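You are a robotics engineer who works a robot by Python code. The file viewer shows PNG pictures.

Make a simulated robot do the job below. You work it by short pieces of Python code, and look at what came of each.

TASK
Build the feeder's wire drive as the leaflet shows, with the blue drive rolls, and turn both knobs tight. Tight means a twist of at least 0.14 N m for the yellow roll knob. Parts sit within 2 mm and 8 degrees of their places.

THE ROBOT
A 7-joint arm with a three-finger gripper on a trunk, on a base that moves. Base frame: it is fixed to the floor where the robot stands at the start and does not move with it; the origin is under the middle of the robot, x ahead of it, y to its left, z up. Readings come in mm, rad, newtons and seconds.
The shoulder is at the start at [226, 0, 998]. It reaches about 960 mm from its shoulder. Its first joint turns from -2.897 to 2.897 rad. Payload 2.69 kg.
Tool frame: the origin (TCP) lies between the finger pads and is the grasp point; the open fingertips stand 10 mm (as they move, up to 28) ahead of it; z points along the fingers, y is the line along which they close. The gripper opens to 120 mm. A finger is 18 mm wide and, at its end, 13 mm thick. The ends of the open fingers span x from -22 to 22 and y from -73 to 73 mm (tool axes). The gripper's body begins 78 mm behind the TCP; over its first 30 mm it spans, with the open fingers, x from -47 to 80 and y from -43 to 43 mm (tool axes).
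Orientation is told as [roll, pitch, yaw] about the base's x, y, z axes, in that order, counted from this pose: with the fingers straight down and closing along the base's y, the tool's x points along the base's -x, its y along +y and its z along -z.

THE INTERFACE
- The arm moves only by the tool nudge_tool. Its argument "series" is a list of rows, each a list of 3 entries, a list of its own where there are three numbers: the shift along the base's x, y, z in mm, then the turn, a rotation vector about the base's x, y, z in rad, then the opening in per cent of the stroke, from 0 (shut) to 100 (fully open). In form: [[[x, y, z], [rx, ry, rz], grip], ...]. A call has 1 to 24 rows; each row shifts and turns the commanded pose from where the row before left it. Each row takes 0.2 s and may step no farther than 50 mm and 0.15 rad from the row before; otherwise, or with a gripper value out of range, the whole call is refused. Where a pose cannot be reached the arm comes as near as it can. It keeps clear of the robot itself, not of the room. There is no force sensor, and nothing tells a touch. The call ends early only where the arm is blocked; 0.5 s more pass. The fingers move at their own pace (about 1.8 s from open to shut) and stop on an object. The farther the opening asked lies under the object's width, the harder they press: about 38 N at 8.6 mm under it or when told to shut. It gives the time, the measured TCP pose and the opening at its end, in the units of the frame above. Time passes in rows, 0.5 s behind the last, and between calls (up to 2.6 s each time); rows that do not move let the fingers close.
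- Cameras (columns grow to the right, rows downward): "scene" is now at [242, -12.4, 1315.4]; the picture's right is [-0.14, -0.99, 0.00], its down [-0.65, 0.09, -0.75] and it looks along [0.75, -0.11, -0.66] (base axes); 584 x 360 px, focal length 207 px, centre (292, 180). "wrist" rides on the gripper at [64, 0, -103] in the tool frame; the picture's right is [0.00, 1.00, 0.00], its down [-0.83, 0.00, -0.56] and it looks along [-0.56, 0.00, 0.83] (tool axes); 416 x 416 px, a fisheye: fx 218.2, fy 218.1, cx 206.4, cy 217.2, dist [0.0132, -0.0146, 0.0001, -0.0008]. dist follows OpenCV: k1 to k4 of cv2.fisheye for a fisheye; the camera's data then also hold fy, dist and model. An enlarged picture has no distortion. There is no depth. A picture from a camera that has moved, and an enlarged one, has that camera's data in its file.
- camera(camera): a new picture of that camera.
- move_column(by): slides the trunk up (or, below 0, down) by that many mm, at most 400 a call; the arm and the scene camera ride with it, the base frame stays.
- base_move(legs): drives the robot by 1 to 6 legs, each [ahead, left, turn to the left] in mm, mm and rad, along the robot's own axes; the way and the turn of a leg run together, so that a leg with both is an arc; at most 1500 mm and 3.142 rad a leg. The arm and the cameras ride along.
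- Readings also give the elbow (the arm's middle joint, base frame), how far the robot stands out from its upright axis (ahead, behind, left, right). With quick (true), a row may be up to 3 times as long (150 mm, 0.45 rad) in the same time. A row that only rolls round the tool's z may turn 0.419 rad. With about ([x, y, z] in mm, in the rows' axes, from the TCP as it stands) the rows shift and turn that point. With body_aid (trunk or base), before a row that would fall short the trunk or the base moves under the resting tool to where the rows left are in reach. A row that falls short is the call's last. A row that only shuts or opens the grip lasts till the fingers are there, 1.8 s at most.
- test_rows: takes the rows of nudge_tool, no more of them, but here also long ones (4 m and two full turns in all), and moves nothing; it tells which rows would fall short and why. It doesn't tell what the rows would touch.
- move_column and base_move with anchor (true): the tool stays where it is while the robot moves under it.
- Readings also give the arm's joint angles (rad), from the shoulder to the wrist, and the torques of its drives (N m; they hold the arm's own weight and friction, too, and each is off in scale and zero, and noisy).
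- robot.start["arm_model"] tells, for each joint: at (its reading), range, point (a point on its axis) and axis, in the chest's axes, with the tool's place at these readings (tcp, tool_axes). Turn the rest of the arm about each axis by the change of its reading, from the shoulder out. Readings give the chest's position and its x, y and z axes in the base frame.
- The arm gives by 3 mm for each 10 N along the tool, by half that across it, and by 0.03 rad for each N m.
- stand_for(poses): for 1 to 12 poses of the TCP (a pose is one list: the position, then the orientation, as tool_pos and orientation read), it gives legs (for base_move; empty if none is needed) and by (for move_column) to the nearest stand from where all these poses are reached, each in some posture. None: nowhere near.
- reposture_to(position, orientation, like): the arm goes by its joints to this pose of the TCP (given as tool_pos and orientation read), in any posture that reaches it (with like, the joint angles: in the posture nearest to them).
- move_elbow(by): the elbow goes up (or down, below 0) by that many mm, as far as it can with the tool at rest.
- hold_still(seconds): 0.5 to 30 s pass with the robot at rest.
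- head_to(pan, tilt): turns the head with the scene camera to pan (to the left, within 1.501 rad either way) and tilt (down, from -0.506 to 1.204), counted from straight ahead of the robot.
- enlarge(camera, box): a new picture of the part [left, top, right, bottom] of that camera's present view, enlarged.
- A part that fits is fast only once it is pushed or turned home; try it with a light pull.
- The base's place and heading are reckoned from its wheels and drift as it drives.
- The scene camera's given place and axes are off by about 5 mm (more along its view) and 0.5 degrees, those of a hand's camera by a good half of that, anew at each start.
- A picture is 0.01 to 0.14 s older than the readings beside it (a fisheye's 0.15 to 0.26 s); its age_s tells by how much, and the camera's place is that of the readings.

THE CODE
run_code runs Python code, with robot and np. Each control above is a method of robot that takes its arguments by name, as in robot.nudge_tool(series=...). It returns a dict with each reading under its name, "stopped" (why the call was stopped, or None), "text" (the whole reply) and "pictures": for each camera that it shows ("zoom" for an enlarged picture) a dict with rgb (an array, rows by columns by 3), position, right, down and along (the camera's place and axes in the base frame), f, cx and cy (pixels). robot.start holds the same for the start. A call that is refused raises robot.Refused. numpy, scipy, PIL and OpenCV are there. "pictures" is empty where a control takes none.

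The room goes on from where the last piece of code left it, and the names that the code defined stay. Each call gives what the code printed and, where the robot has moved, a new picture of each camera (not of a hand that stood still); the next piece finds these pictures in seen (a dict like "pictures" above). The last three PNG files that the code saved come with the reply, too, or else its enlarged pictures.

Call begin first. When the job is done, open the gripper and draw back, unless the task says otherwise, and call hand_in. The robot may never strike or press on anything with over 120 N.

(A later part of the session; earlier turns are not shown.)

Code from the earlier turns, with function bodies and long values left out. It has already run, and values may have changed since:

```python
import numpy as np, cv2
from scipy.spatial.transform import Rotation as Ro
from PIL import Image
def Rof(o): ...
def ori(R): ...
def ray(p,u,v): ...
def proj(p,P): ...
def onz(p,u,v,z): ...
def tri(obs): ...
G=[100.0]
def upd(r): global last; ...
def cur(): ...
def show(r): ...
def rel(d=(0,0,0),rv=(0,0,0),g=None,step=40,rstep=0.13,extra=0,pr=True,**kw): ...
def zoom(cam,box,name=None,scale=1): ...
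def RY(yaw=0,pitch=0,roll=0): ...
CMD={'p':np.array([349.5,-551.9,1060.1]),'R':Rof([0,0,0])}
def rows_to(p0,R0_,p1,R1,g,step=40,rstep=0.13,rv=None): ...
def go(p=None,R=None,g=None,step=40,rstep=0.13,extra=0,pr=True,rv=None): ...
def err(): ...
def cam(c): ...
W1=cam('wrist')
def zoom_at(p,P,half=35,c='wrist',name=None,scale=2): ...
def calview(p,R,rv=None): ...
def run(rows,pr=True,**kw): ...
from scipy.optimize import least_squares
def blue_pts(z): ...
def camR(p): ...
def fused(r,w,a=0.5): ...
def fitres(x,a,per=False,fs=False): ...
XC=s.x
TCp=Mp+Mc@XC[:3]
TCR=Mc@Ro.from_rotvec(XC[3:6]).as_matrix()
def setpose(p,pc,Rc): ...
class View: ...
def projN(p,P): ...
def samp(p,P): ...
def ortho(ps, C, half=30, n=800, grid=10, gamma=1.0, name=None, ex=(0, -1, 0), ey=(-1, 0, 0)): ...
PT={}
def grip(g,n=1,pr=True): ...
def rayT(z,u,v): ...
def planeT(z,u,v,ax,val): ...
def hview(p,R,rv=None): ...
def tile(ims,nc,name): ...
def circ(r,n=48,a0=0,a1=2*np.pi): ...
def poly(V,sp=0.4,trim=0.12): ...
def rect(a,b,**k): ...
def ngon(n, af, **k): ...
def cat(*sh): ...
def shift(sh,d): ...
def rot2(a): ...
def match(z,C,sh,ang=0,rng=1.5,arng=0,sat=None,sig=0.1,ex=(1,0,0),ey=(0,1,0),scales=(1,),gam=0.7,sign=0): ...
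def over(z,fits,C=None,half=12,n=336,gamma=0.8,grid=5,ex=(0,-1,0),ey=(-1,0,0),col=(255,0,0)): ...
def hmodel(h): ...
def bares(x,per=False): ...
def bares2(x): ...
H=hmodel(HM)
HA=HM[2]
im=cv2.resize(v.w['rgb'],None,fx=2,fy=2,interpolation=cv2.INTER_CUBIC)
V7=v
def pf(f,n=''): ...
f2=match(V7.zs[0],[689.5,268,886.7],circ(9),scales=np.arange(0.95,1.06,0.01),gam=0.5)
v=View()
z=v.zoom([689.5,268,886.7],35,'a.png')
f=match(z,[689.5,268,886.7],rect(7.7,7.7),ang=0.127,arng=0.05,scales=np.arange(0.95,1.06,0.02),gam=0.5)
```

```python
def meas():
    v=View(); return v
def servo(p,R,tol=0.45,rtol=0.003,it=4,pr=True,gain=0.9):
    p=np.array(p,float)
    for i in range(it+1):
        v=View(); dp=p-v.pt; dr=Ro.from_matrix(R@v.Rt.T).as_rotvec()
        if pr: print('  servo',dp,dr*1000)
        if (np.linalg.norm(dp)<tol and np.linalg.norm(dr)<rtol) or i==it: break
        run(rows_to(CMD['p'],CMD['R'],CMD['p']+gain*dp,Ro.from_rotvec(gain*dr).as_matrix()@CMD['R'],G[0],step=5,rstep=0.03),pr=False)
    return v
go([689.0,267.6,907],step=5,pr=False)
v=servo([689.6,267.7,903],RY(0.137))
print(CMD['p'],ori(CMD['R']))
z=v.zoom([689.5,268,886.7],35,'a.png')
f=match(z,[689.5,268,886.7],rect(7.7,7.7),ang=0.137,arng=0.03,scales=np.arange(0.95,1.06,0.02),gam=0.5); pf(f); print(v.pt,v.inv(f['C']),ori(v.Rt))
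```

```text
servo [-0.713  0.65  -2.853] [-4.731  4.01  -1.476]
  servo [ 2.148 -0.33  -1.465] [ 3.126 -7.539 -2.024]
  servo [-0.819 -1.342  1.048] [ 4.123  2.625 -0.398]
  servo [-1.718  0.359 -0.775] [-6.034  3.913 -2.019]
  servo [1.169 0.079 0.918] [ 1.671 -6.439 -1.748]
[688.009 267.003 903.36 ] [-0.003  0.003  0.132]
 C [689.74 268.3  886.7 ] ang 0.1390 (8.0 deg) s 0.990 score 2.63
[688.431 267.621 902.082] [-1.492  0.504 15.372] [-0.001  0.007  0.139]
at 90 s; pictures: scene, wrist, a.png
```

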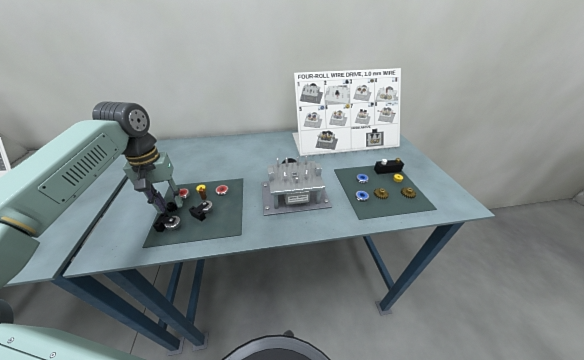

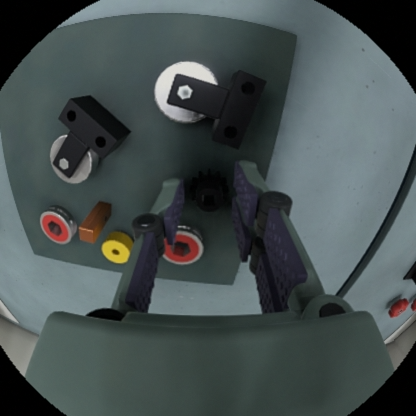

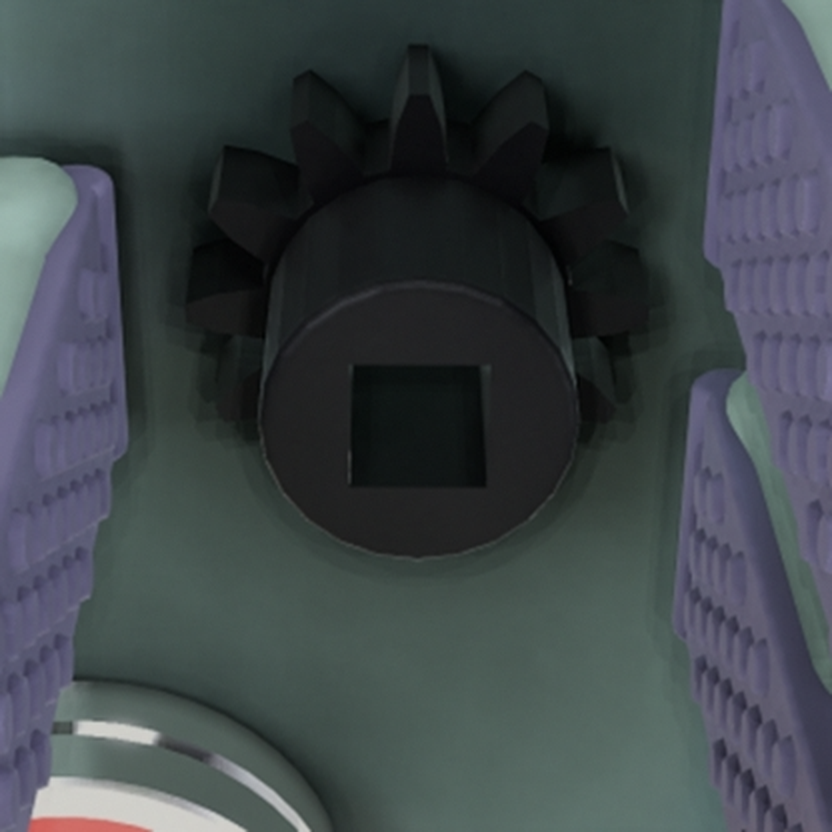

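```python
go([689.6,267.7,920],RY(0.137),step=5,pr=False)
PIN=np.array([689.65,268.2,886.7])
def vis():
    v=View(); z=v.zoom(PIN,30)
    f=match(z,PIN,circ(9),rng=2,gam=0.5)
    return v,v.pt+(PIN-f['C'])
def rep(tag):
    v,p=vis()
    print(tag,'cmd',CMD['p'],'rd-cmd',np.round(v.pt-CMD['p'],2),'vis-cmd',np.round(p-CMD['p'],2)[:2],'rot',np.round(Ro.from_matrix(v.Rt@CMD['R'].T).as_rotvec()*1000,1),v.r['joint angles'])
rep('0');robot.hold_still(seconds=2);rep('wait')
for d in [[.5,0,0]]*4+[[-.5,0,0]]*4+[[0,.5,0]]*3+[[0,-.5,0]]*3+[[0,0,-1]]*3:
    run([[d,[0,0,0],G[0]]],pr=False); rep(str(d))
```

```text
0 cmd [689.6 267.7 920. ] rd-cmd [ 1.34  0.32 -1.16] vis-cmd [1.14 0.06] rot [-3.6  6.8  1. ] [-1.33, 1.791, 1.391, 1.569, 1.346, 1.752, 2.724]
wait cmd [689.6 267.7 920. ] rd-cmd [ 1.34  0.26 -1.22] vis-cmd [1.06 0.1 ] rot [-3.6  6.8  1. ] [-1.33, 1.791, 1.391, 1.569, 1.346, 1.752, 2.724]
[0.5, 0, 0] cmd [690.1 267.7 920. ] rd-cmd [ 0.84  0.26 -1.22] vis-cmd [0.56 0.1 ] rot [-3.6  6.8  1. ] [-1.33, 1.791, 1.391, 1.569, 1.346, 1.752, 2.724]
[0.5, 0, 0] cmd [690.6 267.7 920. ] rd-cmd [ 0.34  0.26 -1.26] vis-cmd [0.08 0.1 ] rot [-3.6  6.8  1. ] [-1.33, 1.789, 1.391, 1.569, 1.346, 1.752, 2.724]
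[0.5, 0, 0] cmd [691.1 267.7 920. ] rd-cmd [ 1.23 -0.41 -0.02] vis-cmd [ 0.43 -0.11] rot [-3.9  5.6  1.9] [-1.328, 1.791, 1.391, 1.564, 1.344, 1.752, 2.724]
[0.5, 0, 0] cmd [691.6 267.7 920. ] rd-cmd [ 0.92 -0.49  0.09] vis-cmd [ 0.82 -0.21] rot [-3.7  6.1  1.9] [-1.325, 1.791, 1.391, 1.56, 1.344, 1.752, 2.726]
[-0.5, 0, 0] cmd [691.1 267.7 920. ] rd-cmd [ 1.08  0.89 -0.52] vis-cmd [0.78 0.85] rot [-3.2  6.7  1.7] [-1.328, 1.791, 1.391, 1.562, 1.346, 1.754, 2.728]
[-0.5, 0, 0] cmd [690.6 267.7 920. ] rd-cmd [0.5  0.8  0.17] vis-cmd [-0.04  0.92] rot [-3.   5.7  1.2] [-1.33, 1.791, 1.391, 1.566, 1.344, 1.754, 2.728]
[-0.5, 0, 0] cmd [690.1 267.7 920. ] rd-cmd [1.   0.8  0.17] vis-cmd [0.46 0.92] rot [-3.   5.7  1.2] [-1.33, 1.791, 1.391, 1.566, 1.344, 1.754, 2.728]
[-0.5, 0, 0] cmd [689.6 267.7 920. ] rd-cmd [ 0.86 -0.6  -0.08] vis-cmd [1.06 0.04] rot [-3.5  6.5  1.5] [-1.33, 1.791, 1.389, 1.567, 1.344, 1.754, 2.724]
[0, 0.5, 0] cmd [689.6 268.2 920. ] rd-cmd [ 1.36 -0.05 -1.97] vis-cmd [1.62 0.59] rot [-3.8  6.9  1.6] [-1.33, 1.789, 1.391, 1.566, 1.346, 1.752, 2.728]
[0, 0.5, 0] cmd [689.6 268.7 920. ] rd-cmd [ 1.24 -0.41  0.26] vis-cmd [ 1.06 -0.01] rot [-3.5  6.3  1.2] [-1.33, 1.791, 1.389, 1.566, 1.344, 1.754, 2.728]
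[0, 0.5, 0] cmd [689.6 269.2 920. ] rd-cmd [ 0.64 -0.27 -0.23] vis-cmd [1.42 0.57] rot [-4.3  6.8  1. ] [-1.33, 1.791, 1.391, 1.562, 1.346, 1.754, 2.73]
[0, -0.5, 0] cmd [689.6 268.7 920. ] rd-cmd [ 0.64  0.23 -0.22] vis-cmd [1.44 1.07] rot [-4.3  6.7  1. ] [-1.33, 1.791, 1.391, 1.562, 1.346, 1.754, 2.73]
[0, -0.5, 0] cmd [689.6 268.2 920. ] rd-cmd [ 1.04  0.89 -0.16] vis-cmd [1.26 1.13] rot [-4.3  6.7  1. ] [-1.33, 1.791, 1.391, 1.564, 1.344, 1.754, 2.73]
[0, -0.5, 0] cmd [689.6 267.7 920. ] rd-cmd [ 1.04  1.33 -0.16] vis-cmd [1.3  1.55] rot [-4.3  6.7  1. ] [-1.33, 1.791, 1.391, 1.564, 1.344, 1.754, 2.73]
[0, 0, -1] cmd [689.6 267.7 919. ] rd-cmd [1.77 0.56 1.03] vis-cmd [0.69 1.36] rot [-3.6  5.9  2.1] [-1.33, 1.789, 1.391, 1.566, 1.346, 1.752, 2.728]
[0, 0, -1] cmd [689.6 267.7 918. ] rd-cmd [ 1.12  0.41 -0.11] vis-cmd [1.06 0.51] rot [-3.7  6.6  1.9] [-1.332, 1.789, 1.393, 1.569, 1.346, 1.751, 2.724]
[0, 0, -1] cmd [689.6 267.7 917. ] rd-cmd [ 1.29  0.68 -1.4 ] vis-cmd [1.51 0.48] rot [-2.6  6.7  2.1] [-1.332, 1.787, 1.395, 1.571, 1.347, 1.749, 2.724]
at 110 s; pictures: scene, wrist, 301_zoom.png, 305_zoom.png, 309_zoom.png
```

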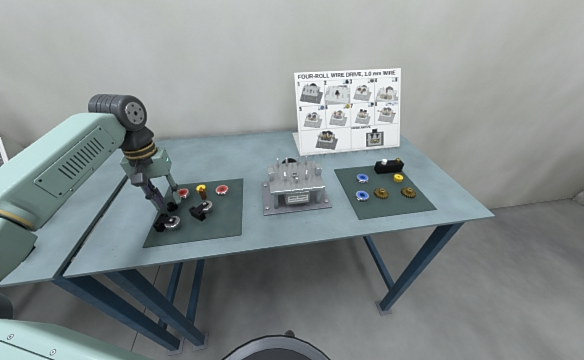

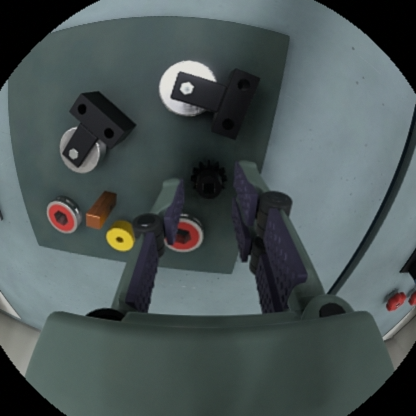

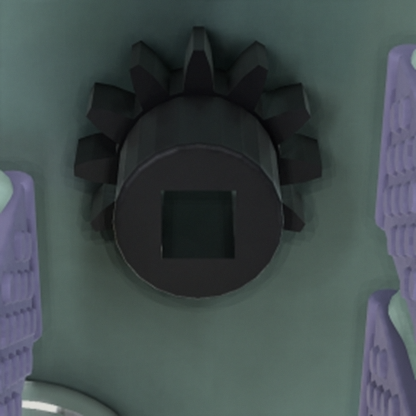

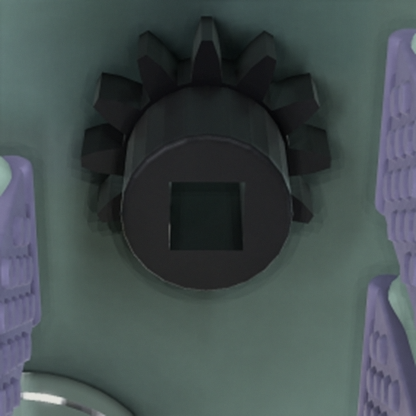

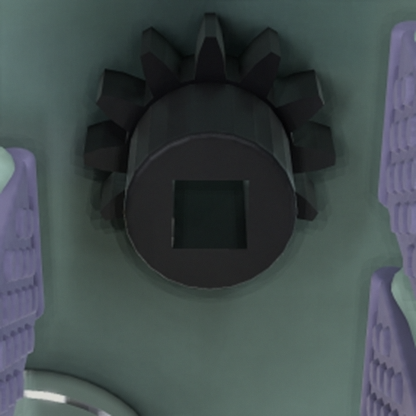

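```python
def servo(p,tol=0.6,it=3,pr=True,gain=0.7,w=(1,1,0.6)):
    p=np.array(p,float)
    for i in range(it+1):
        v=View(); dp=p-v.pt
        if pr: print('  servo',np.round(dp,2),np.round(ori(v.Rt),3))
        if np.linalg.norm(dp*np.array(w))<tol or i==it: break
        run(rows_to(CMD['p'],CMD['R'],CMD['p']+gain*dp,CMD['R'],G[0],step=3),pr=False)
    return v
go([688.6,267.3,903.5],step=4,pr=False)
v=servo([689.65,267.7,903])
grip(18); grip(6)
v=View(); z=v.zoom(v.T([0,0,16]),35,'a.png'); print(v.pt,v.r['width'])
```

```text
servo [-0.53  0.01  0.01] [-0.002  0.008  0.138]
width 21.9 pos [690.6, 267.5, 903.0] [0.004, -0.001, 0.138]
width 17.0 pos [690.5, 267.5, 902.8] [0.004, 0.001, 0.138]
[690.562 267.288 903.022] 17.0
at 114 s; pictures: scene, wrist, a.png
```

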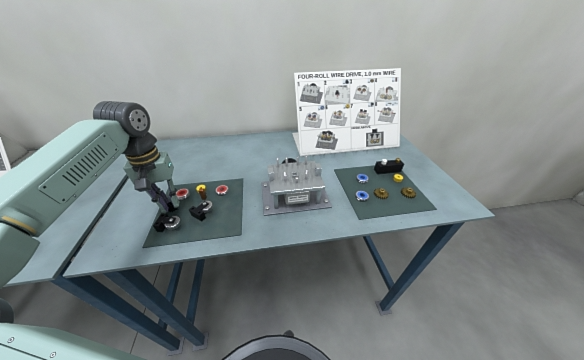

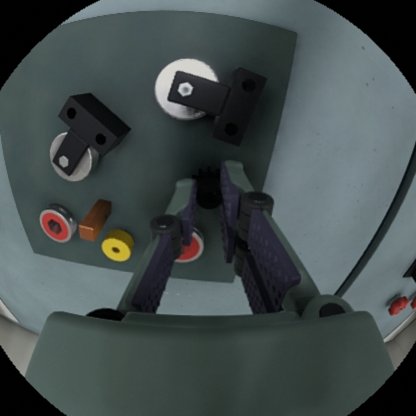

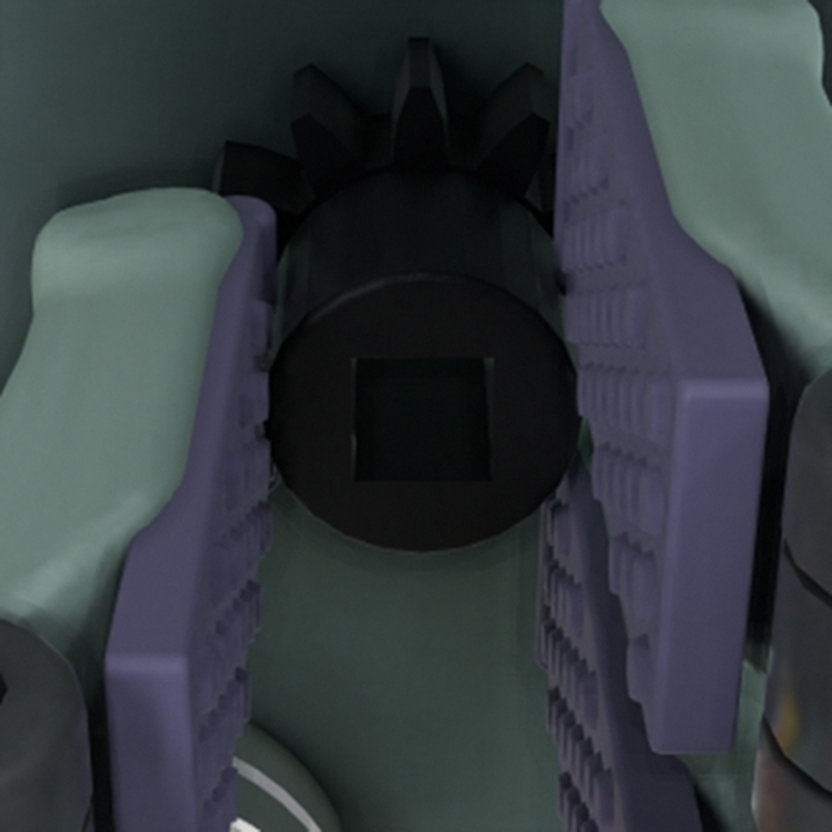

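```python
def inT(z): return setpose(z,TCp,TCR)
zt=inT(z)
f=match(zt,[0,0.5,16.3],rect(7.65,7.65),arng=0.05,gam=0.5); pf(f,'sq')
f=match(zt,[0,0.5,16.3],circ(9),scales=np.arange(0.97,1.03,0.005),gam=0.5); pf(f,'hub')
go([688.6,267.3,930],step=6,pr=False)
go([688.6,267.3,1030],step=25,pr=False)
SH=H['shaft']; SHA=0.045
go([SH[0],SH[1],1040],RY(np.pi/2+SHA),step=30,extra=2)
v=View(); z=v.zoom(v.T([0,0,20]),32,'a.png'); zt=inT(z)
f=match(zt,[0,0.5,16.3],rect(7.65,7.65),arng=0.05,gam=0.5); pf(f,'sq')
f=match(zt,[0,0.5,16.3],circ(9),scales=np.arange(0.97,1.03,0.005),gam=0.5); pf(f,'hub')
z=v.zoom(SH,32,'b.png')
```

```text
sq C [-0.02  0.54 16.3 ] ang 0.0020 (0.1 deg) s 1.000 score 2.24
hub C [ 0.32  0.5  16.3 ] ang 0.0000 (0.0 deg) s 0.990 score 2.96
t 119.2 pos [668.1, -92.4, 1040.1] ori [0.004, -0.003, 1.621] w 17.0 stop None
  q [-0.771, 2.054, 1.241, 1.689, 1.035, 1.806, 0.457] tq [-1.0, 13.71, -9.27, -3.78, -0.09, -0.14, -0.05] elbow [473.8, 194.3, 1175.7]
sq C [ 0.02  0.38 16.3 ] ang -0.0390 (-2.2 deg) s 1.000 score 2.01
hub C [ 0.3   0.44 16.3 ] ang 0.0000 (0.0 deg) s 0.990 score 3.79
at 120 s; pictures: scene, wrist, a.png, b.png
```

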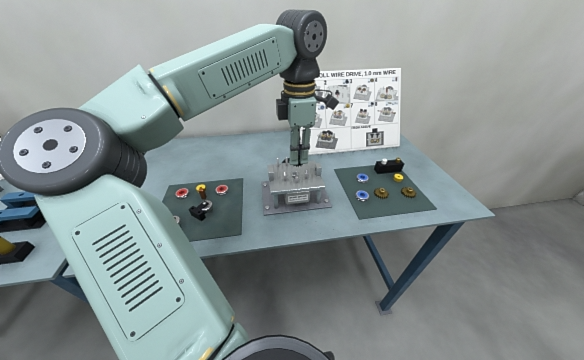

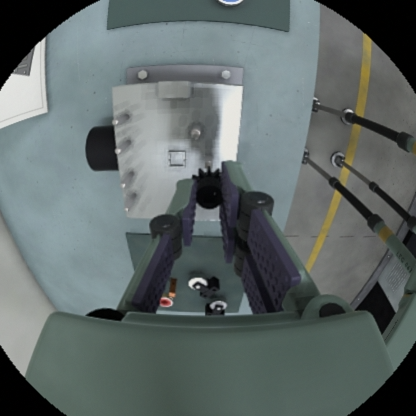

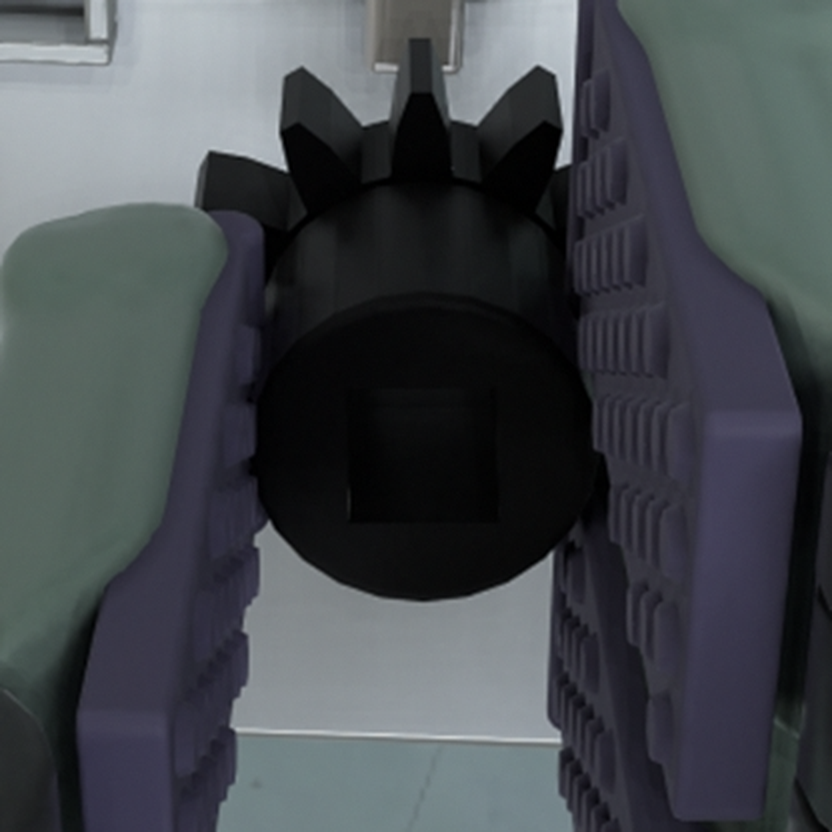

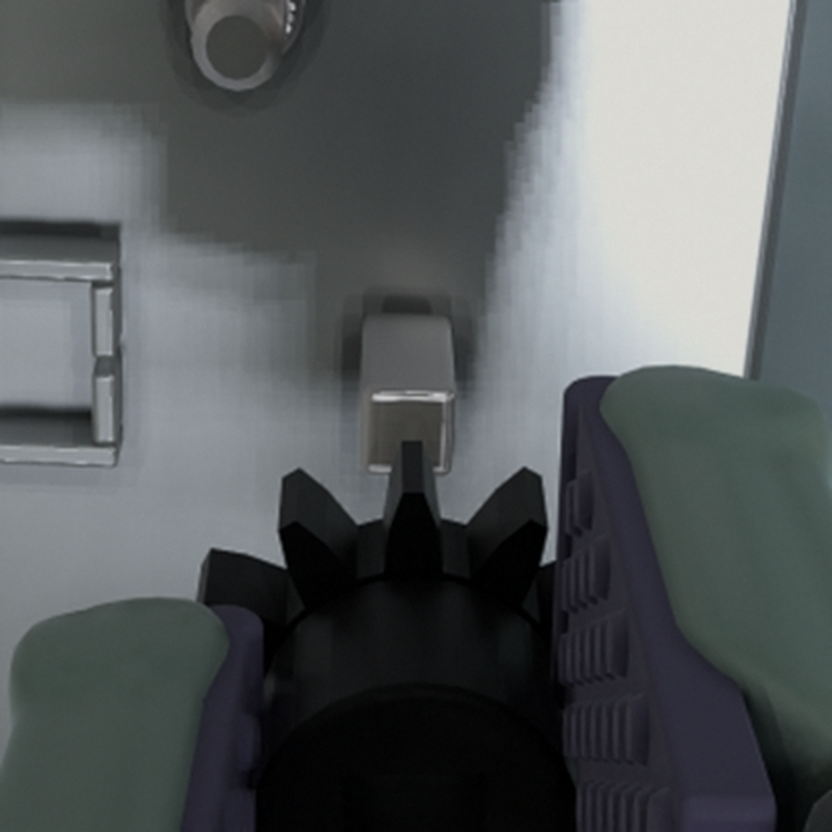

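```python
LMS={'studL':(H['studL'],circ(2),0,0.07),'studR':(H['studR'],circ(2),0,0.07),'bL':(H['bL'],rect(23.45,13.5),HA,0.08),'bR':(H['bR'],rect(23.45,13.5),HA,0.08),
 **{'pin%d'%i:(H['pin%d'%i],cat(circ(1.4,24)),0,0.3) for i in (1,2,3,4)}}
def locate(v,names,pr=True,pic=None,rng=1.6):
    obs=[];ims=[]
    for n in names:
        C,sh,a,sg=LMS[n]
        z=v.zoom(C,30); f=match(z,C,sh,ang=a,rng=rng)
        obs.append((n,C,v.Rc.T@(f['C']-v.pc),sg,f['score']))
        if pic: ims.append(over(z,f,half=max(5,np.abs(sh[0]).max()*1.3),n=280))
    def res(d):
        Q=Ro.from_rotvec(d[3:]).as_matrix(); Rc=Q@v.Rc; pc=v.pt+d[:3]+Q@(v.pc-v.pt); out=[]
        for n,C,q,sg,sc_ in obs:
            w=Rc.T@(C-pc); out+=list((w[:2]/w[2]-q[:2]/q[2])*w[2]*(q[2]/np.linalg.norm(q))/sg)
        return np.r_[out,d[:3]/0.5,d[3:]/0.0015]
    s=least_squares(res,np.zeros(6),loss='soft_l1',x_scale=[1,1,1,.003,.003,.003]); d=s.x
    if pr: print('  loc d',np.round(d[:3],2),np.round(d[3:]*1000,1),{o[0]:(round(float(np.hypot(*s.fun[2*i:2*i+2])*o[3]),2),round(o[4],1)) for i,o in enumerate(obs)})
    v.set(v.pt+d[:3],Ro.from_rotvec(d[3:]).as_matrix()@v.Rt)
    if pic: tile(ims,len(ims),pic)
    return v
PB=np.array([0.05,0.5,38.6])  # pinion's bore mouth in the tool frame
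R=RY(np.pi/2+0.04)
tgt=np.r_[SH[:2],SH[2]+4]-R@PB
go(tgt+[-0.6,0.8,12],R,step=10,pr=False)
go(tgt+[-0.6,0.8,0],R,step=4,pr=False)
v=View(); locate(v,['studR','bR','pin1','pin2'],pic='a.png')
print('mouth - shaft',v.T(PB)-SH,ori(v.Rt),CMD['p']-v.pt)
sc=cam('scene'); zs=zoom_at(sc,SH+[0,0,5],22,'scene',name='b.png')
```

```text
loc d [ 0.34 -0.23  0.57] [-0.3 -0.  -0.8] {'studR': (0.04, 3.2), 'bR': (0.02, 2.9), 'pin1': (1.15, 2.2), 'pin2': (0.54, 2.3)}
mouth - shaft [1.097 0.158 3.491] [ 0.003 -0.002  1.618] [-1.831  0.703  0.511]
at 122 s; pictures: scene, wrist, a.png, b.png
```

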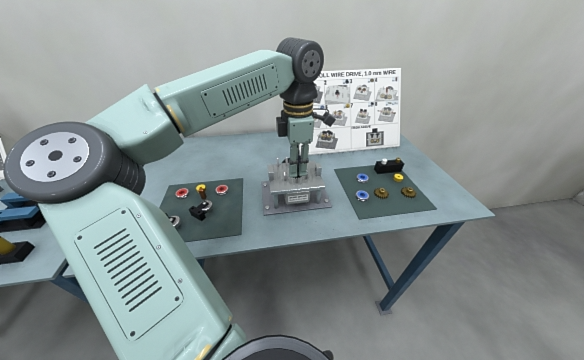

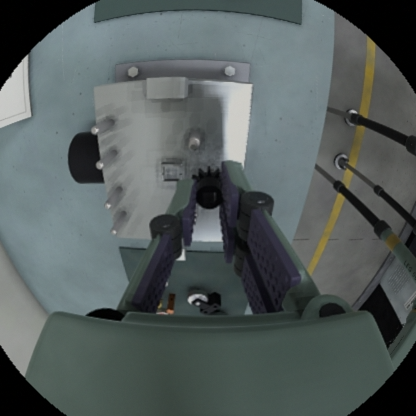

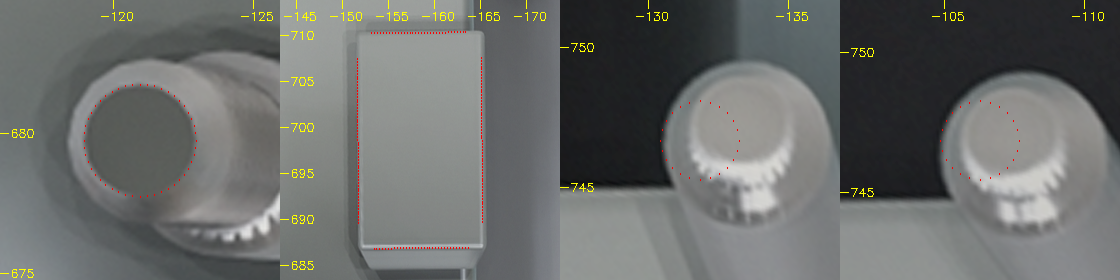

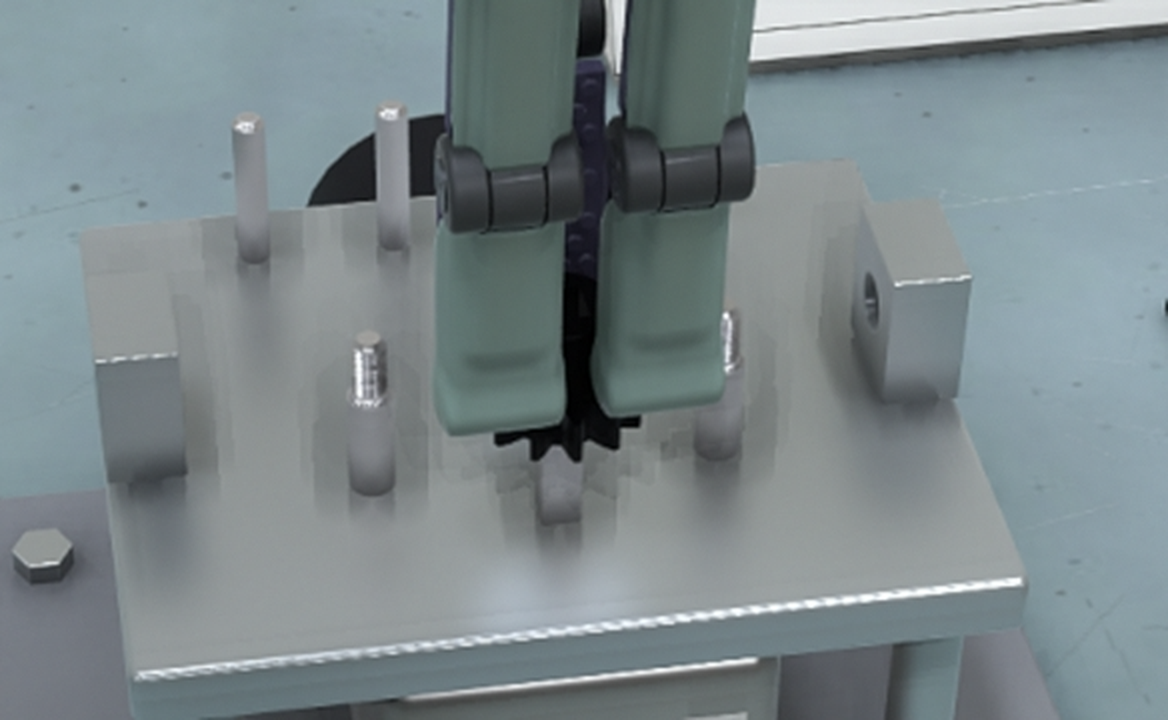

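```python
def nud(d,rv=(0,0,0),n=1,pr=False):
    return run([[list(map(float,np.array(d)/n)),list(map(float,np.array(rv)/n)),G[0]]]*n,pr=pr)
def align(PB,T,names,dz=0,tol=0.3,it=4,gain=0.8):
    for i in range(it+1):
        v=View(); locate(v,names,pr=False); e=v.T(PB)-T
        print('  err',np.round(e,2),'cmd-act',np.round(CMD['p']-v.pt,2),np.round(ori(v.Rt),3),'tq',v.r['joint torques'][:4])
        if np.hypot(*e[:2])<tol or i==it: return v,e
        nud([-gain*e[0],-gain*e[1],dz if i==0 else 0])
v,e=align(PB,SH,['studR','bR'],dz=-2)
```

```text
err [1.09 0.15 3.53] cmd-act [-1.82  0.71  0.47] [ 0.003 -0.002  1.619] tq [-0.46, 14.57, -9.35, -3.97]
  err [0.06 0.34 1.53] cmd-act [-1.66  0.43  0.48] [ 0.003 -0.003  1.619] tq [-0.77, 14.45, -9.43, -3.79]
  err [0.05 0.34 1.51] cmd-act [-1.7   0.16  0.49] [ 0.003 -0.003  1.619] tq [-0.7, 14.33, -9.78, -3.67]
  err [0.04 0.32 1.55] cmd-act [-1.73 -0.09  0.45] [ 0.003 -0.003  1.619] tq [-0.63, 14.32, -9.39, -3.88]
  err [-0.04 -0.62  1.17] cmd-act [-1.68  0.58  0.83] [ 0.003 -0.002  1.619] tq [-0.66, 14.34, -9.58, -3.83]
at 126 s; pictures: scene, wrist, 357_zoom.png, 361_zoom.png, 362_zoom.png
```

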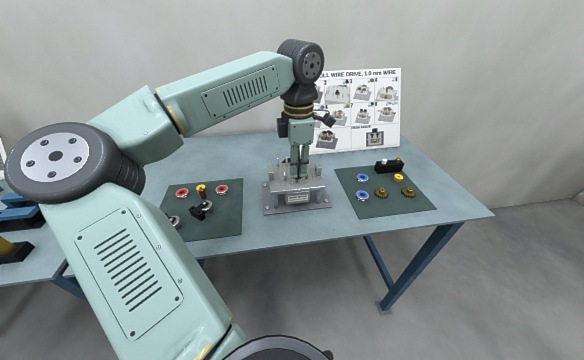

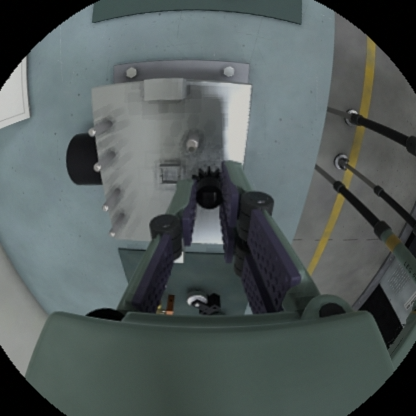

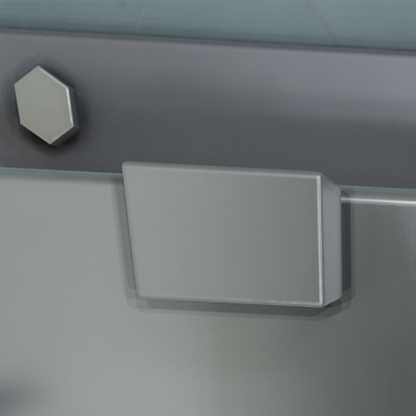

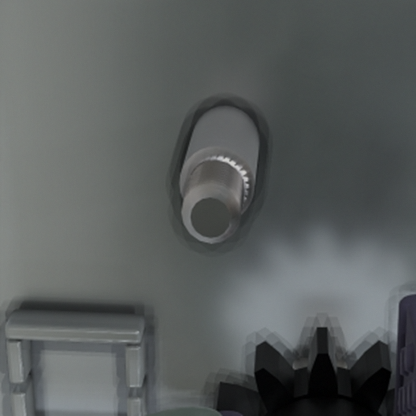

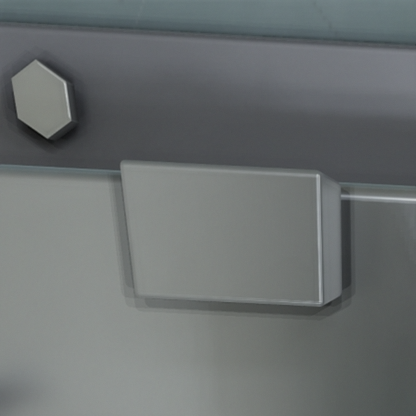

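```python
def state(PB,T,names,tag=''):
    v=View()
    if names: locate(v,names,pr=False)
    e=v.T(PB)-T
    print(tag,'err',np.round(e,2),'cmd-act',np.round(CMD['p']-v.pt,2),np.round(ori(v.Rt),3),'w',v.r['width'],'tq',v.r['joint torques'])
    return v,e
def descend(PB,T,names,steps,lag0=0.5,maxlag=2.2):
    for d in steps:
        nud(d if np.ndim(d) else [0,0,-d])
        v,e=state(PB,T,names)
        if lag0-(CMD['p']-v.pt)[2]>maxlag: print('  blocked'); break
    return v,e
v,e=descend(PB,SH,['studR','bR'],[[0,0.45,-1],1.5,1.5,1.5,1.5])
```

```text
err [0.08 0.36 0.17] cmd-act [-1.81  0.05  0.83] [ 0.003 -0.002  1.62 ] w 17.0 tq [-0.6, 14.66, -9.53, -3.77, -0.13, 0.0, -0.07]
 err [ 0.12  0.31 -1.72] cmd-act [-1.85  0.11  1.23] [ 0.003 -0.003  1.619] w 17.0 tq [-0.64, 14.38, -9.82, -3.92, -0.1, -0.04, -0.07]
 err [ 0.13  0.31 -2.84] cmd-act [-1.86  0.09  0.84] [ 0.004 -0.002  1.619] w 17.0 tq [-0.63, 14.39, -9.55, -3.87, -0.16, -0.04, -0.1]
 err [-0.17  0.47 -3.79] cmd-act [-1.41 -0.02  0.29] [-0.    -0.003  1.618] w 17.0 tq [-0.81, 14.28, -9.33, -3.05, -0.63, 0.33, -0.07]
 err [-0.19  0.39 -6.03] cmd-act [-1.49  0.02  1.03] [ 0.002 -0.002  1.619] w 17.0 tq [-0.75, 14.1, -9.56, -3.68, -0.27, 0.07, -0.1]
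at 131 s; pictures: scene, wrist, 383_zoom.png, 387_zoom.png, 388_zoom.png
```

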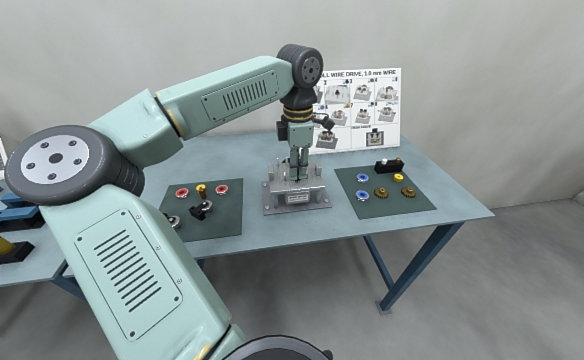

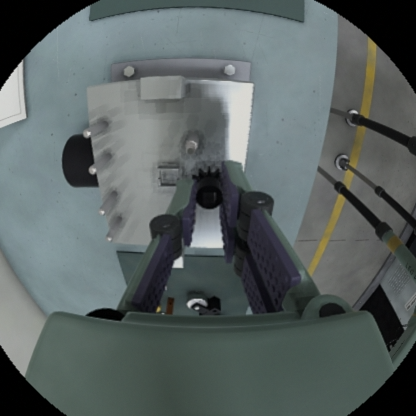

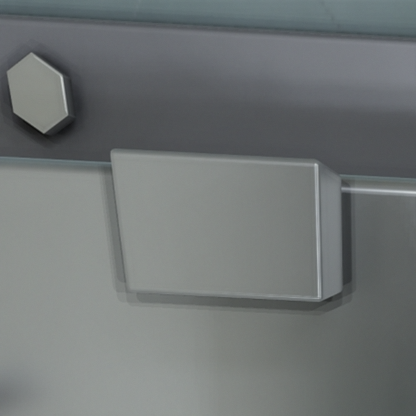

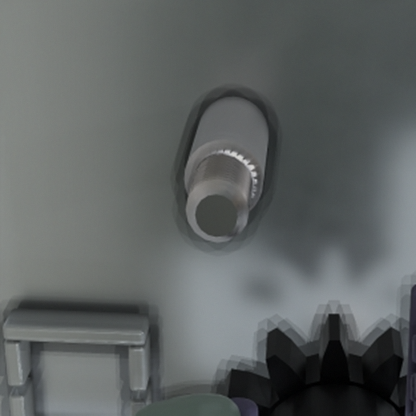

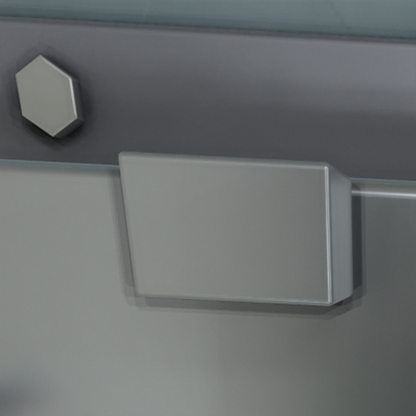

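```python
v,e=descend(PB,SH,['studR','bR'],[[0,-0.2,-3],3,3,2,1.5,1.5,1.5,1.5],lag0=0.8,maxlag=2.0)
z=v.zoom(v.T([0,0,20]),32); zt=inT(z)
Image.fromarray((255*(z['rgb']/255)**0.6).astype(np.uint8)).resize((832,832),Image.LANCZOS).save('a.png')
f=match(zt,[0,0.5,16.3],circ(9),scales=np.arange(0.97,1.03,0.005),gam=0.5); pf(f,'hub')
```

```text
err [-0.02  0.43 -9.46] cmd-act [-1.68 -0.23  1.46] [ 0.003 -0.002  1.618] w 17.0 tq [-0.66, 14.58, -9.5, -3.82, -0.14, 0.0, -0.06]
 err [ -0.02   0.42 -12.48] cmd-act [-1.68 -0.23  1.48] [ 0.003 -0.002  1.618] w 17.0 tq [-0.76, 14.32, -9.52, -3.91, -0.12, -0.01, -0.07]
 err [ -0.03   0.39 -15.14] cmd-act [-1.66 -0.2   1.15] [ 0.003 -0.002  1.618] w 17.0 tq [-0.94, 14.39, -9.61, -3.83, -0.09, -0.05, -0.06]
 err [ -0.01   0.09 -17.37] cmd-act [-1.69  0.13  1.38] [ 0.003 -0.002  1.617] w 17.0 tq [-0.55, 14.37, -10.02, -3.82, -0.14, -0.03, -0.08]
 err [ -0.1    0.05 -18.41] cmd-act [-1.63  0.15  0.91] [ 0.004 -0.002  1.618] w 17.0 tq [-0.77, 14.71, -9.66, -3.65, -0.14, -0.03, -0.07]
 err [ -0.06   0.04 -18.52] cmd-act [-1.61  0.14 -0.48] [ 0.002 -0.002  1.618] w 17.0 tq [-0.54, 13.56, -8.61, -3.0, -0.21, 0.01, -0.07]
 err [ -0.07   0.05 -18.49] cmd-act [-1.56  0.15 -2.01] [ 0.001 -0.002  1.618] w 17.0 tq [-0.54, 12.87, -6.92, -2.36, -0.31, 0.05, -0.07]
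  blocked
hub C [ 0.28  0.44 16.3 ] ang 0.0000 (0.0 deg) s 0.990 score 3.96
at 138 s; pictures: scene, wrist, a.png
```

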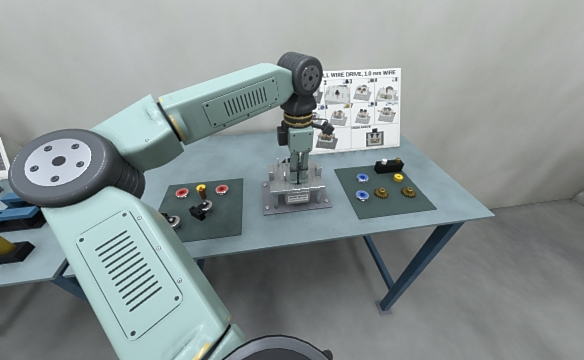

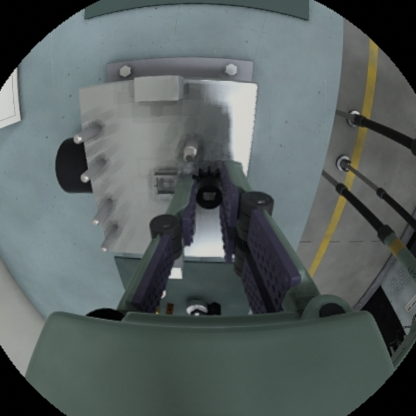

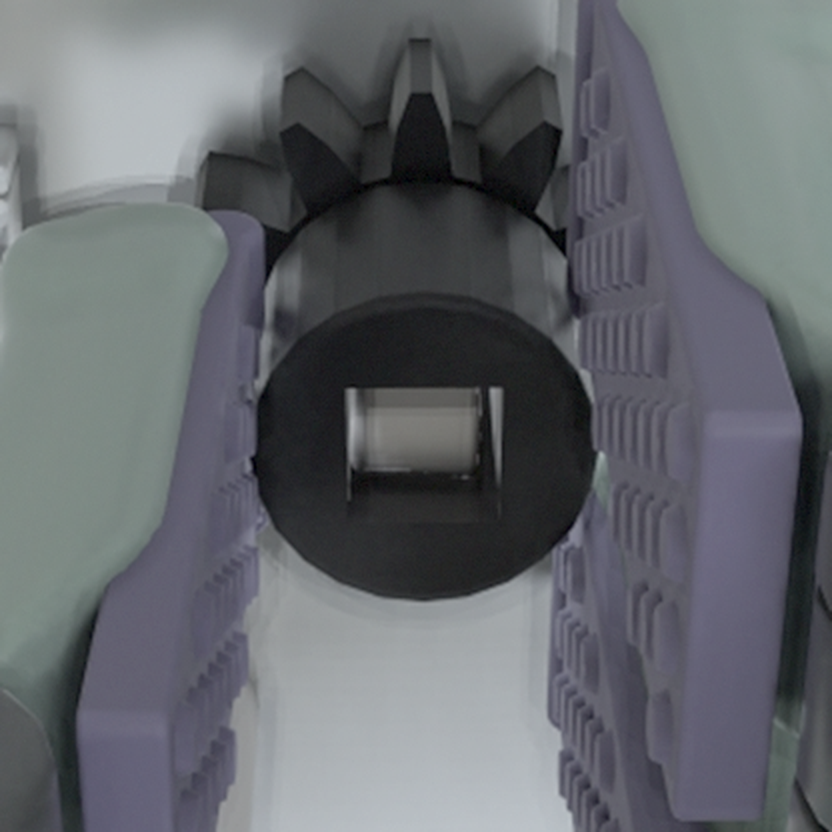

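```python
nud([0,0,-2]); state(PB,SH,['studR','bR'])
nud([0,0,4.5]); grip(22)
go(CMD['p']+[0,0,35],step=8,pr=False)
go([675,-50,1015],step=15,g=60,pr=False,extra=2)
v=View(); locate(v,['studR','bR','studL']); z=v.zoom([667,-91,950],30); VP=v
Image.fromarray(ortho(z,[667,-91,948.6],20,grid=5,gamma=0.6)).save('a.png')
sc=cam('scene'); zs=zoom_at(sc,SH+[0,0,5],22,'scene',name='b.png')
```

```text
err [ -0.07   0.08 -18.47] cmd-act [-1.52  0.14 -4.03] [-0.    -0.002  1.618] w 17.0 tq [-0.44, 11.47, -5.66, -1.51, -0.4, -0.02, -0.08]
width 27.1 pos [666.9, -91.8, 978.7] [0.003, -0.003, 1.613]
  loc d [-0.48  0.87 -0.14] [-0.2  0.   0.6] {'studR': (0.08, 3.1), 'bR': (0.04, 3.1), 'studL': (0.04, 3.1)}
at 143 s; pictures: scene, wrist, a.png, b.png
```

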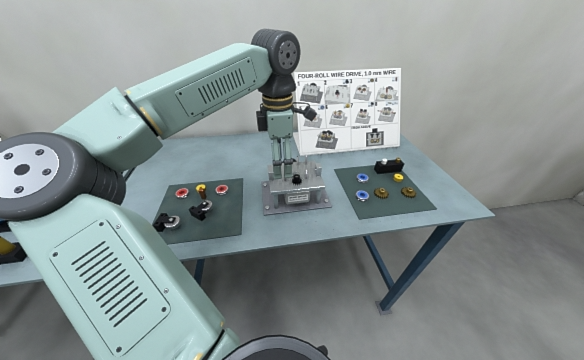

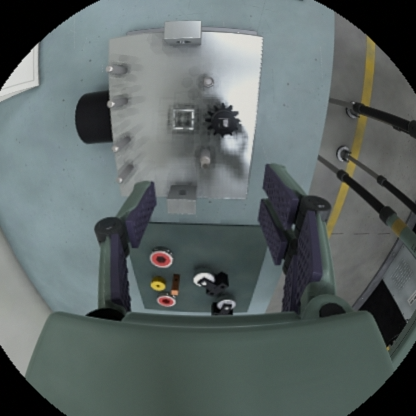

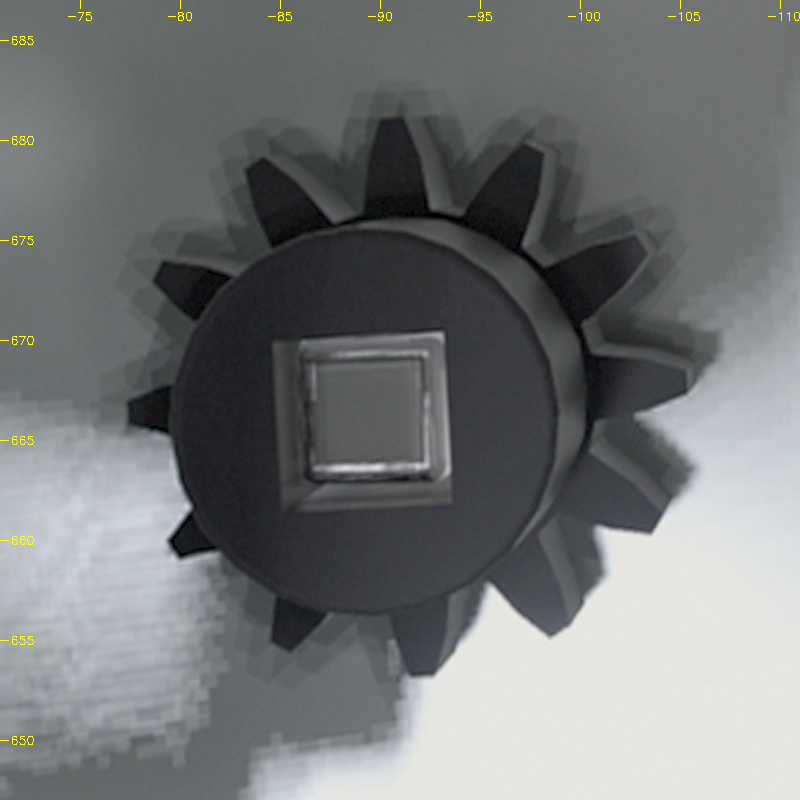

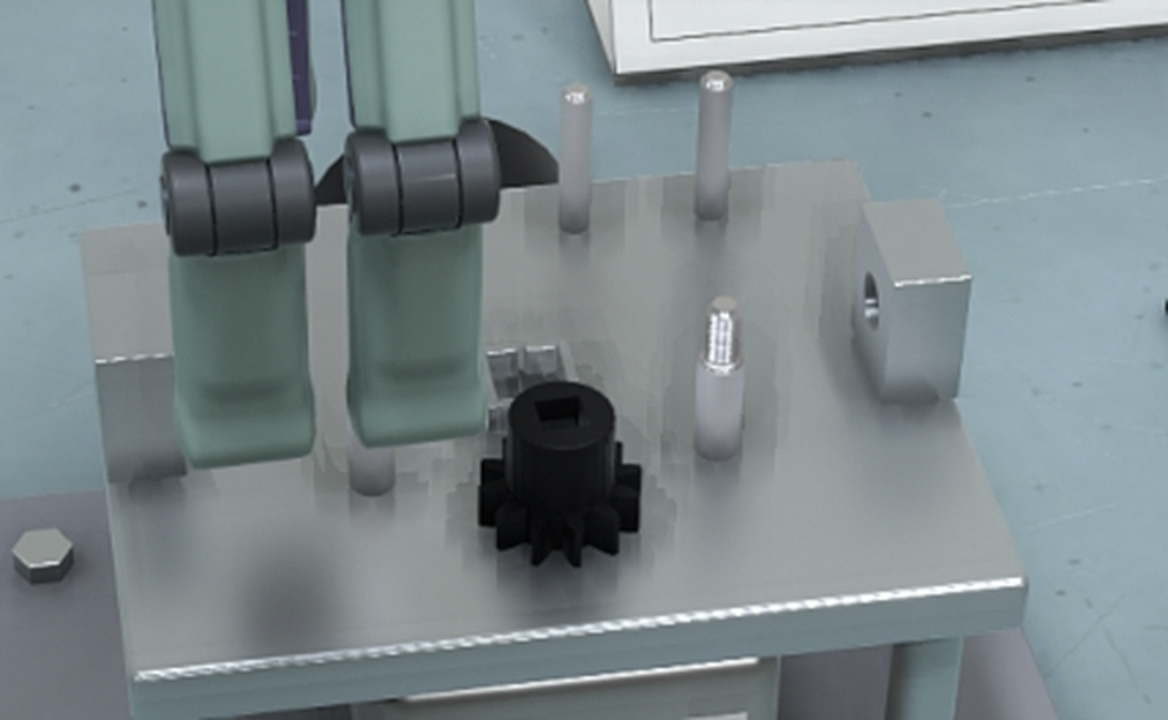

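```python
go([675,-50,1030],pr=False)
go([690,-300,1030],RY(0),step=30,pr=False)
GA=onz(setpose(W1,W1['position']+camR(W1)@XC[:3],camR(W1)),218,110,884); GB=onz(setpose(W1,W1['position']+camR(W1)@XC[:3],camR(W1)),142,105.5,884); print(GA,GB)
go([GA[0]+66,(GA[1]+GB[1])/2,950],step=20,extra=2,pr=False)
V8=View(); za=V8.zoom(GA,40); zb=V8.zoom(GB,40)
go([GA[0]-10,(GA[1]+GB[1])/2,950],step=20,extra=2,pr=False)
V9=View(); zc=V9.zoom(GA,34); zd=V9.zoom(GB,34)
tile([ortho(z,P,28,n=560,grid=5) for z,P in ((za,GA),(zb,GB),(zc,GA),(zd,GB))],2,'a.png')
```

```text
[ 656.466 -357.177  884.   ] [ 648.415 -440.802  884.   ]
at 151 s; pictures: scene, wrist, a.png
```

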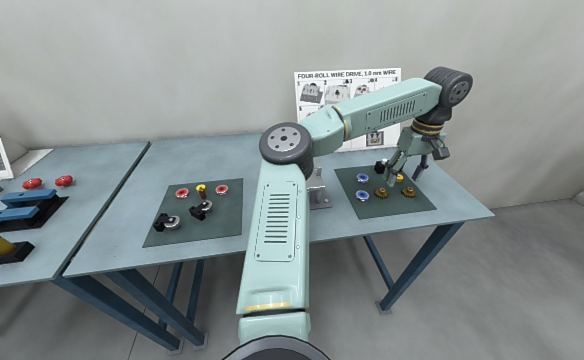

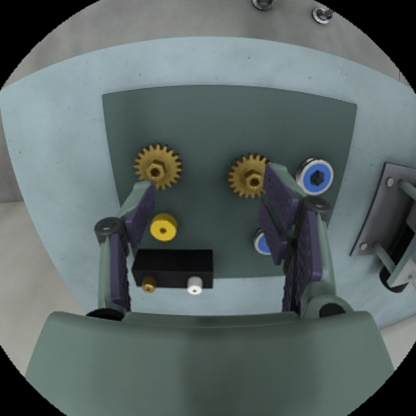

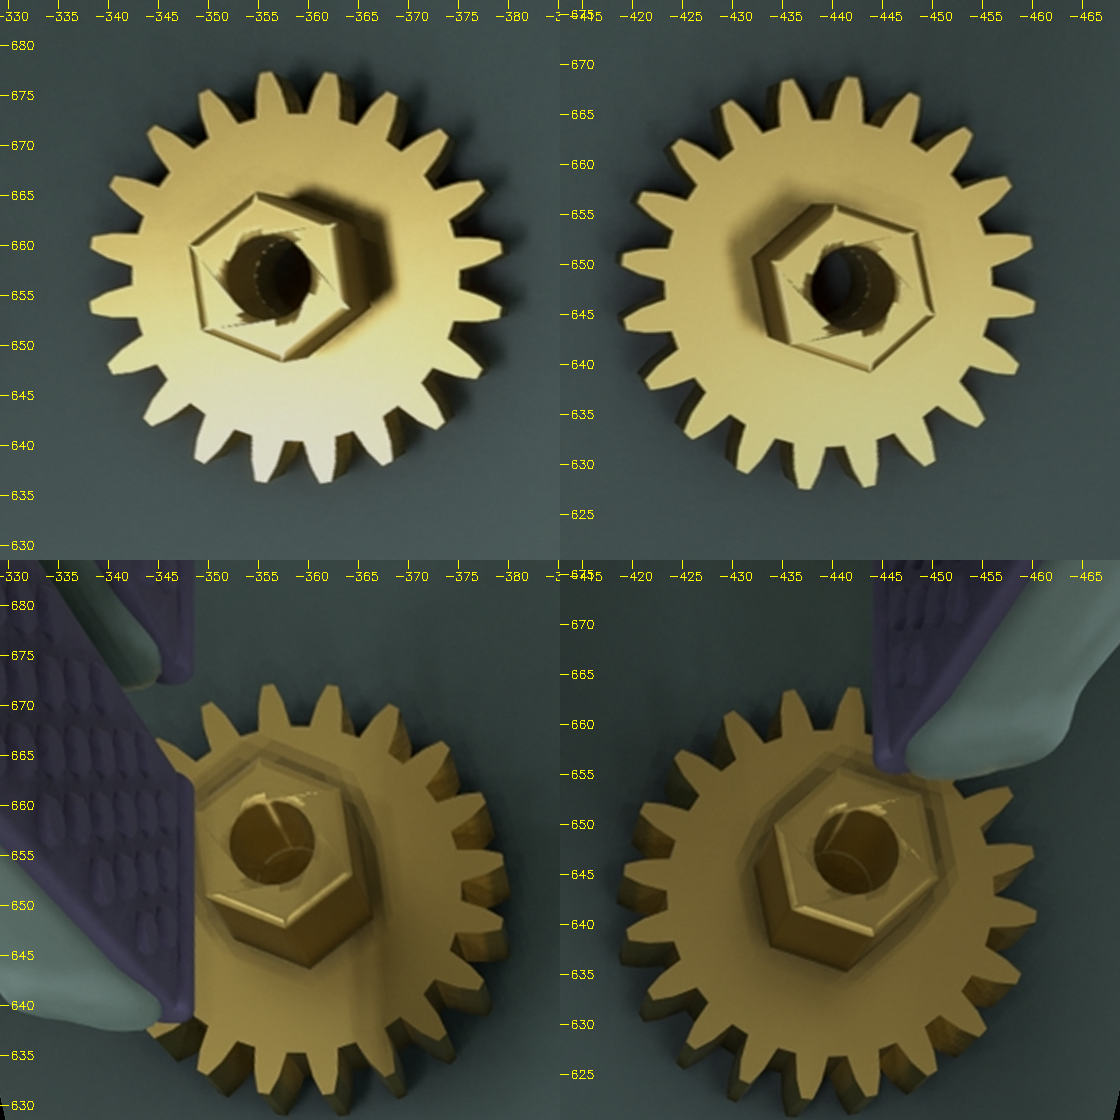

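```python
def gearshape(n,rt,rr,wt,wr,sel=None):
    P=[];N=[]
    for k in range(n):
        Q=rot2(2*np.pi*k/n)
        if sel and not sel(2*np.pi*k/n): continue
        p,nn=poly([[rr,-wr/2],[rt,-wt/2],[rt,wt/2],[rr,wr/2]],sp=0.6,trim=0.15)
        keep=nn[:,0]>-0.9
        P.append(p[keep]@Q.T);N.append(nn[keep]@Q.T)
    return np.vstack(P),np.vstack(N)
def trif(zs,fs):
    return tri([(z,*proj(z,f['C'])) for z,f in zip(zs,fs)])
GS=gearshape(20,22,19.6,1.1,2.7)
ims=[];GE={}
for n,P,zs,ha,ta in (('A',[656.8,-356.3],(za,zc),0.14+np.pi/6,np.radians(9)),('B',[647.6,-442.2],(zb,zd),0.2+np.pi/6,np.radians(12.5))):
    fb=[match(z,[*P,884],circ(4.25),scales=(0.98,1,1.02),rng=2) for z in zs]; c,e=trif(zs,fb); print(n,'bore',c,e,[f['s'] for f in fb])
    fh=[match(z,c,ngon(6,14.6),ang=ha,arng=0.08,rng=0.6,scales=(0.97,1,1.03)) for z in zs]; [pf(f,'hex') for f in fh]
    ft=[match(z,[c[0],c[1],872.6],GS,ang=ta,arng=0.04,rng=1,scales=(0.99,1,1.01)) for z in zs]; [pf(f,'teeth') for f in ft]; print(trif(zs,ft))
    ims.append(over(zs[0],[fb[0],fh[0],ft[0]],half=26,n=560)); GE[n]=(c,fh[0]['ang'],ft[0]['ang'])
tile(ims,2,'a.png')
```

```text
A bore [ 656.762 -355.927  882.807] [0.17, 0.17] [1, 1]
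hex C [ 656.602 -355.447  882.807] ang 0.6719 (38.5 deg) s 1.000 score 4.02
hex C [ 656.762 -356.087  882.807] ang 0.6689 (38.3 deg) s 1.030 score 2.72
teeth C [ 656.762 -356.007  872.6  ] ang 0.1444 (8.3 deg) s 1.010 score 4.89
teeth C [ 656.382 -356.307  872.6  ] ang 0.1474 (8.4 deg) s 1.010 score 2.92
(array([ 656.762, -355.953,  871.746]), [0.15, 0.15])
B bore [ 647.532 -442.501  883.143] [0.15, 0.15] [1, 1]
hex C [ 647.512 -442.321  883.143] ang 0.7223 (41.4 deg) s 1.030 score 3.96
hex C [ 647.552 -442.641  883.143] ang 0.7223 (41.4 deg) s 1.030 score 2.78
teeth C [ 647.572 -442.221  872.6  ] ang 0.1979 (11.3 deg) s 1.010 score 4.69
teeth C [ 647.392 -442.541  872.6  ] ang 0.2009 (11.5 deg) s 1.010 score 3.31
(array([ 647.547, -442.481,  872.164]), [0.16, 0.16])
at 151 s; pictures: a.png
```

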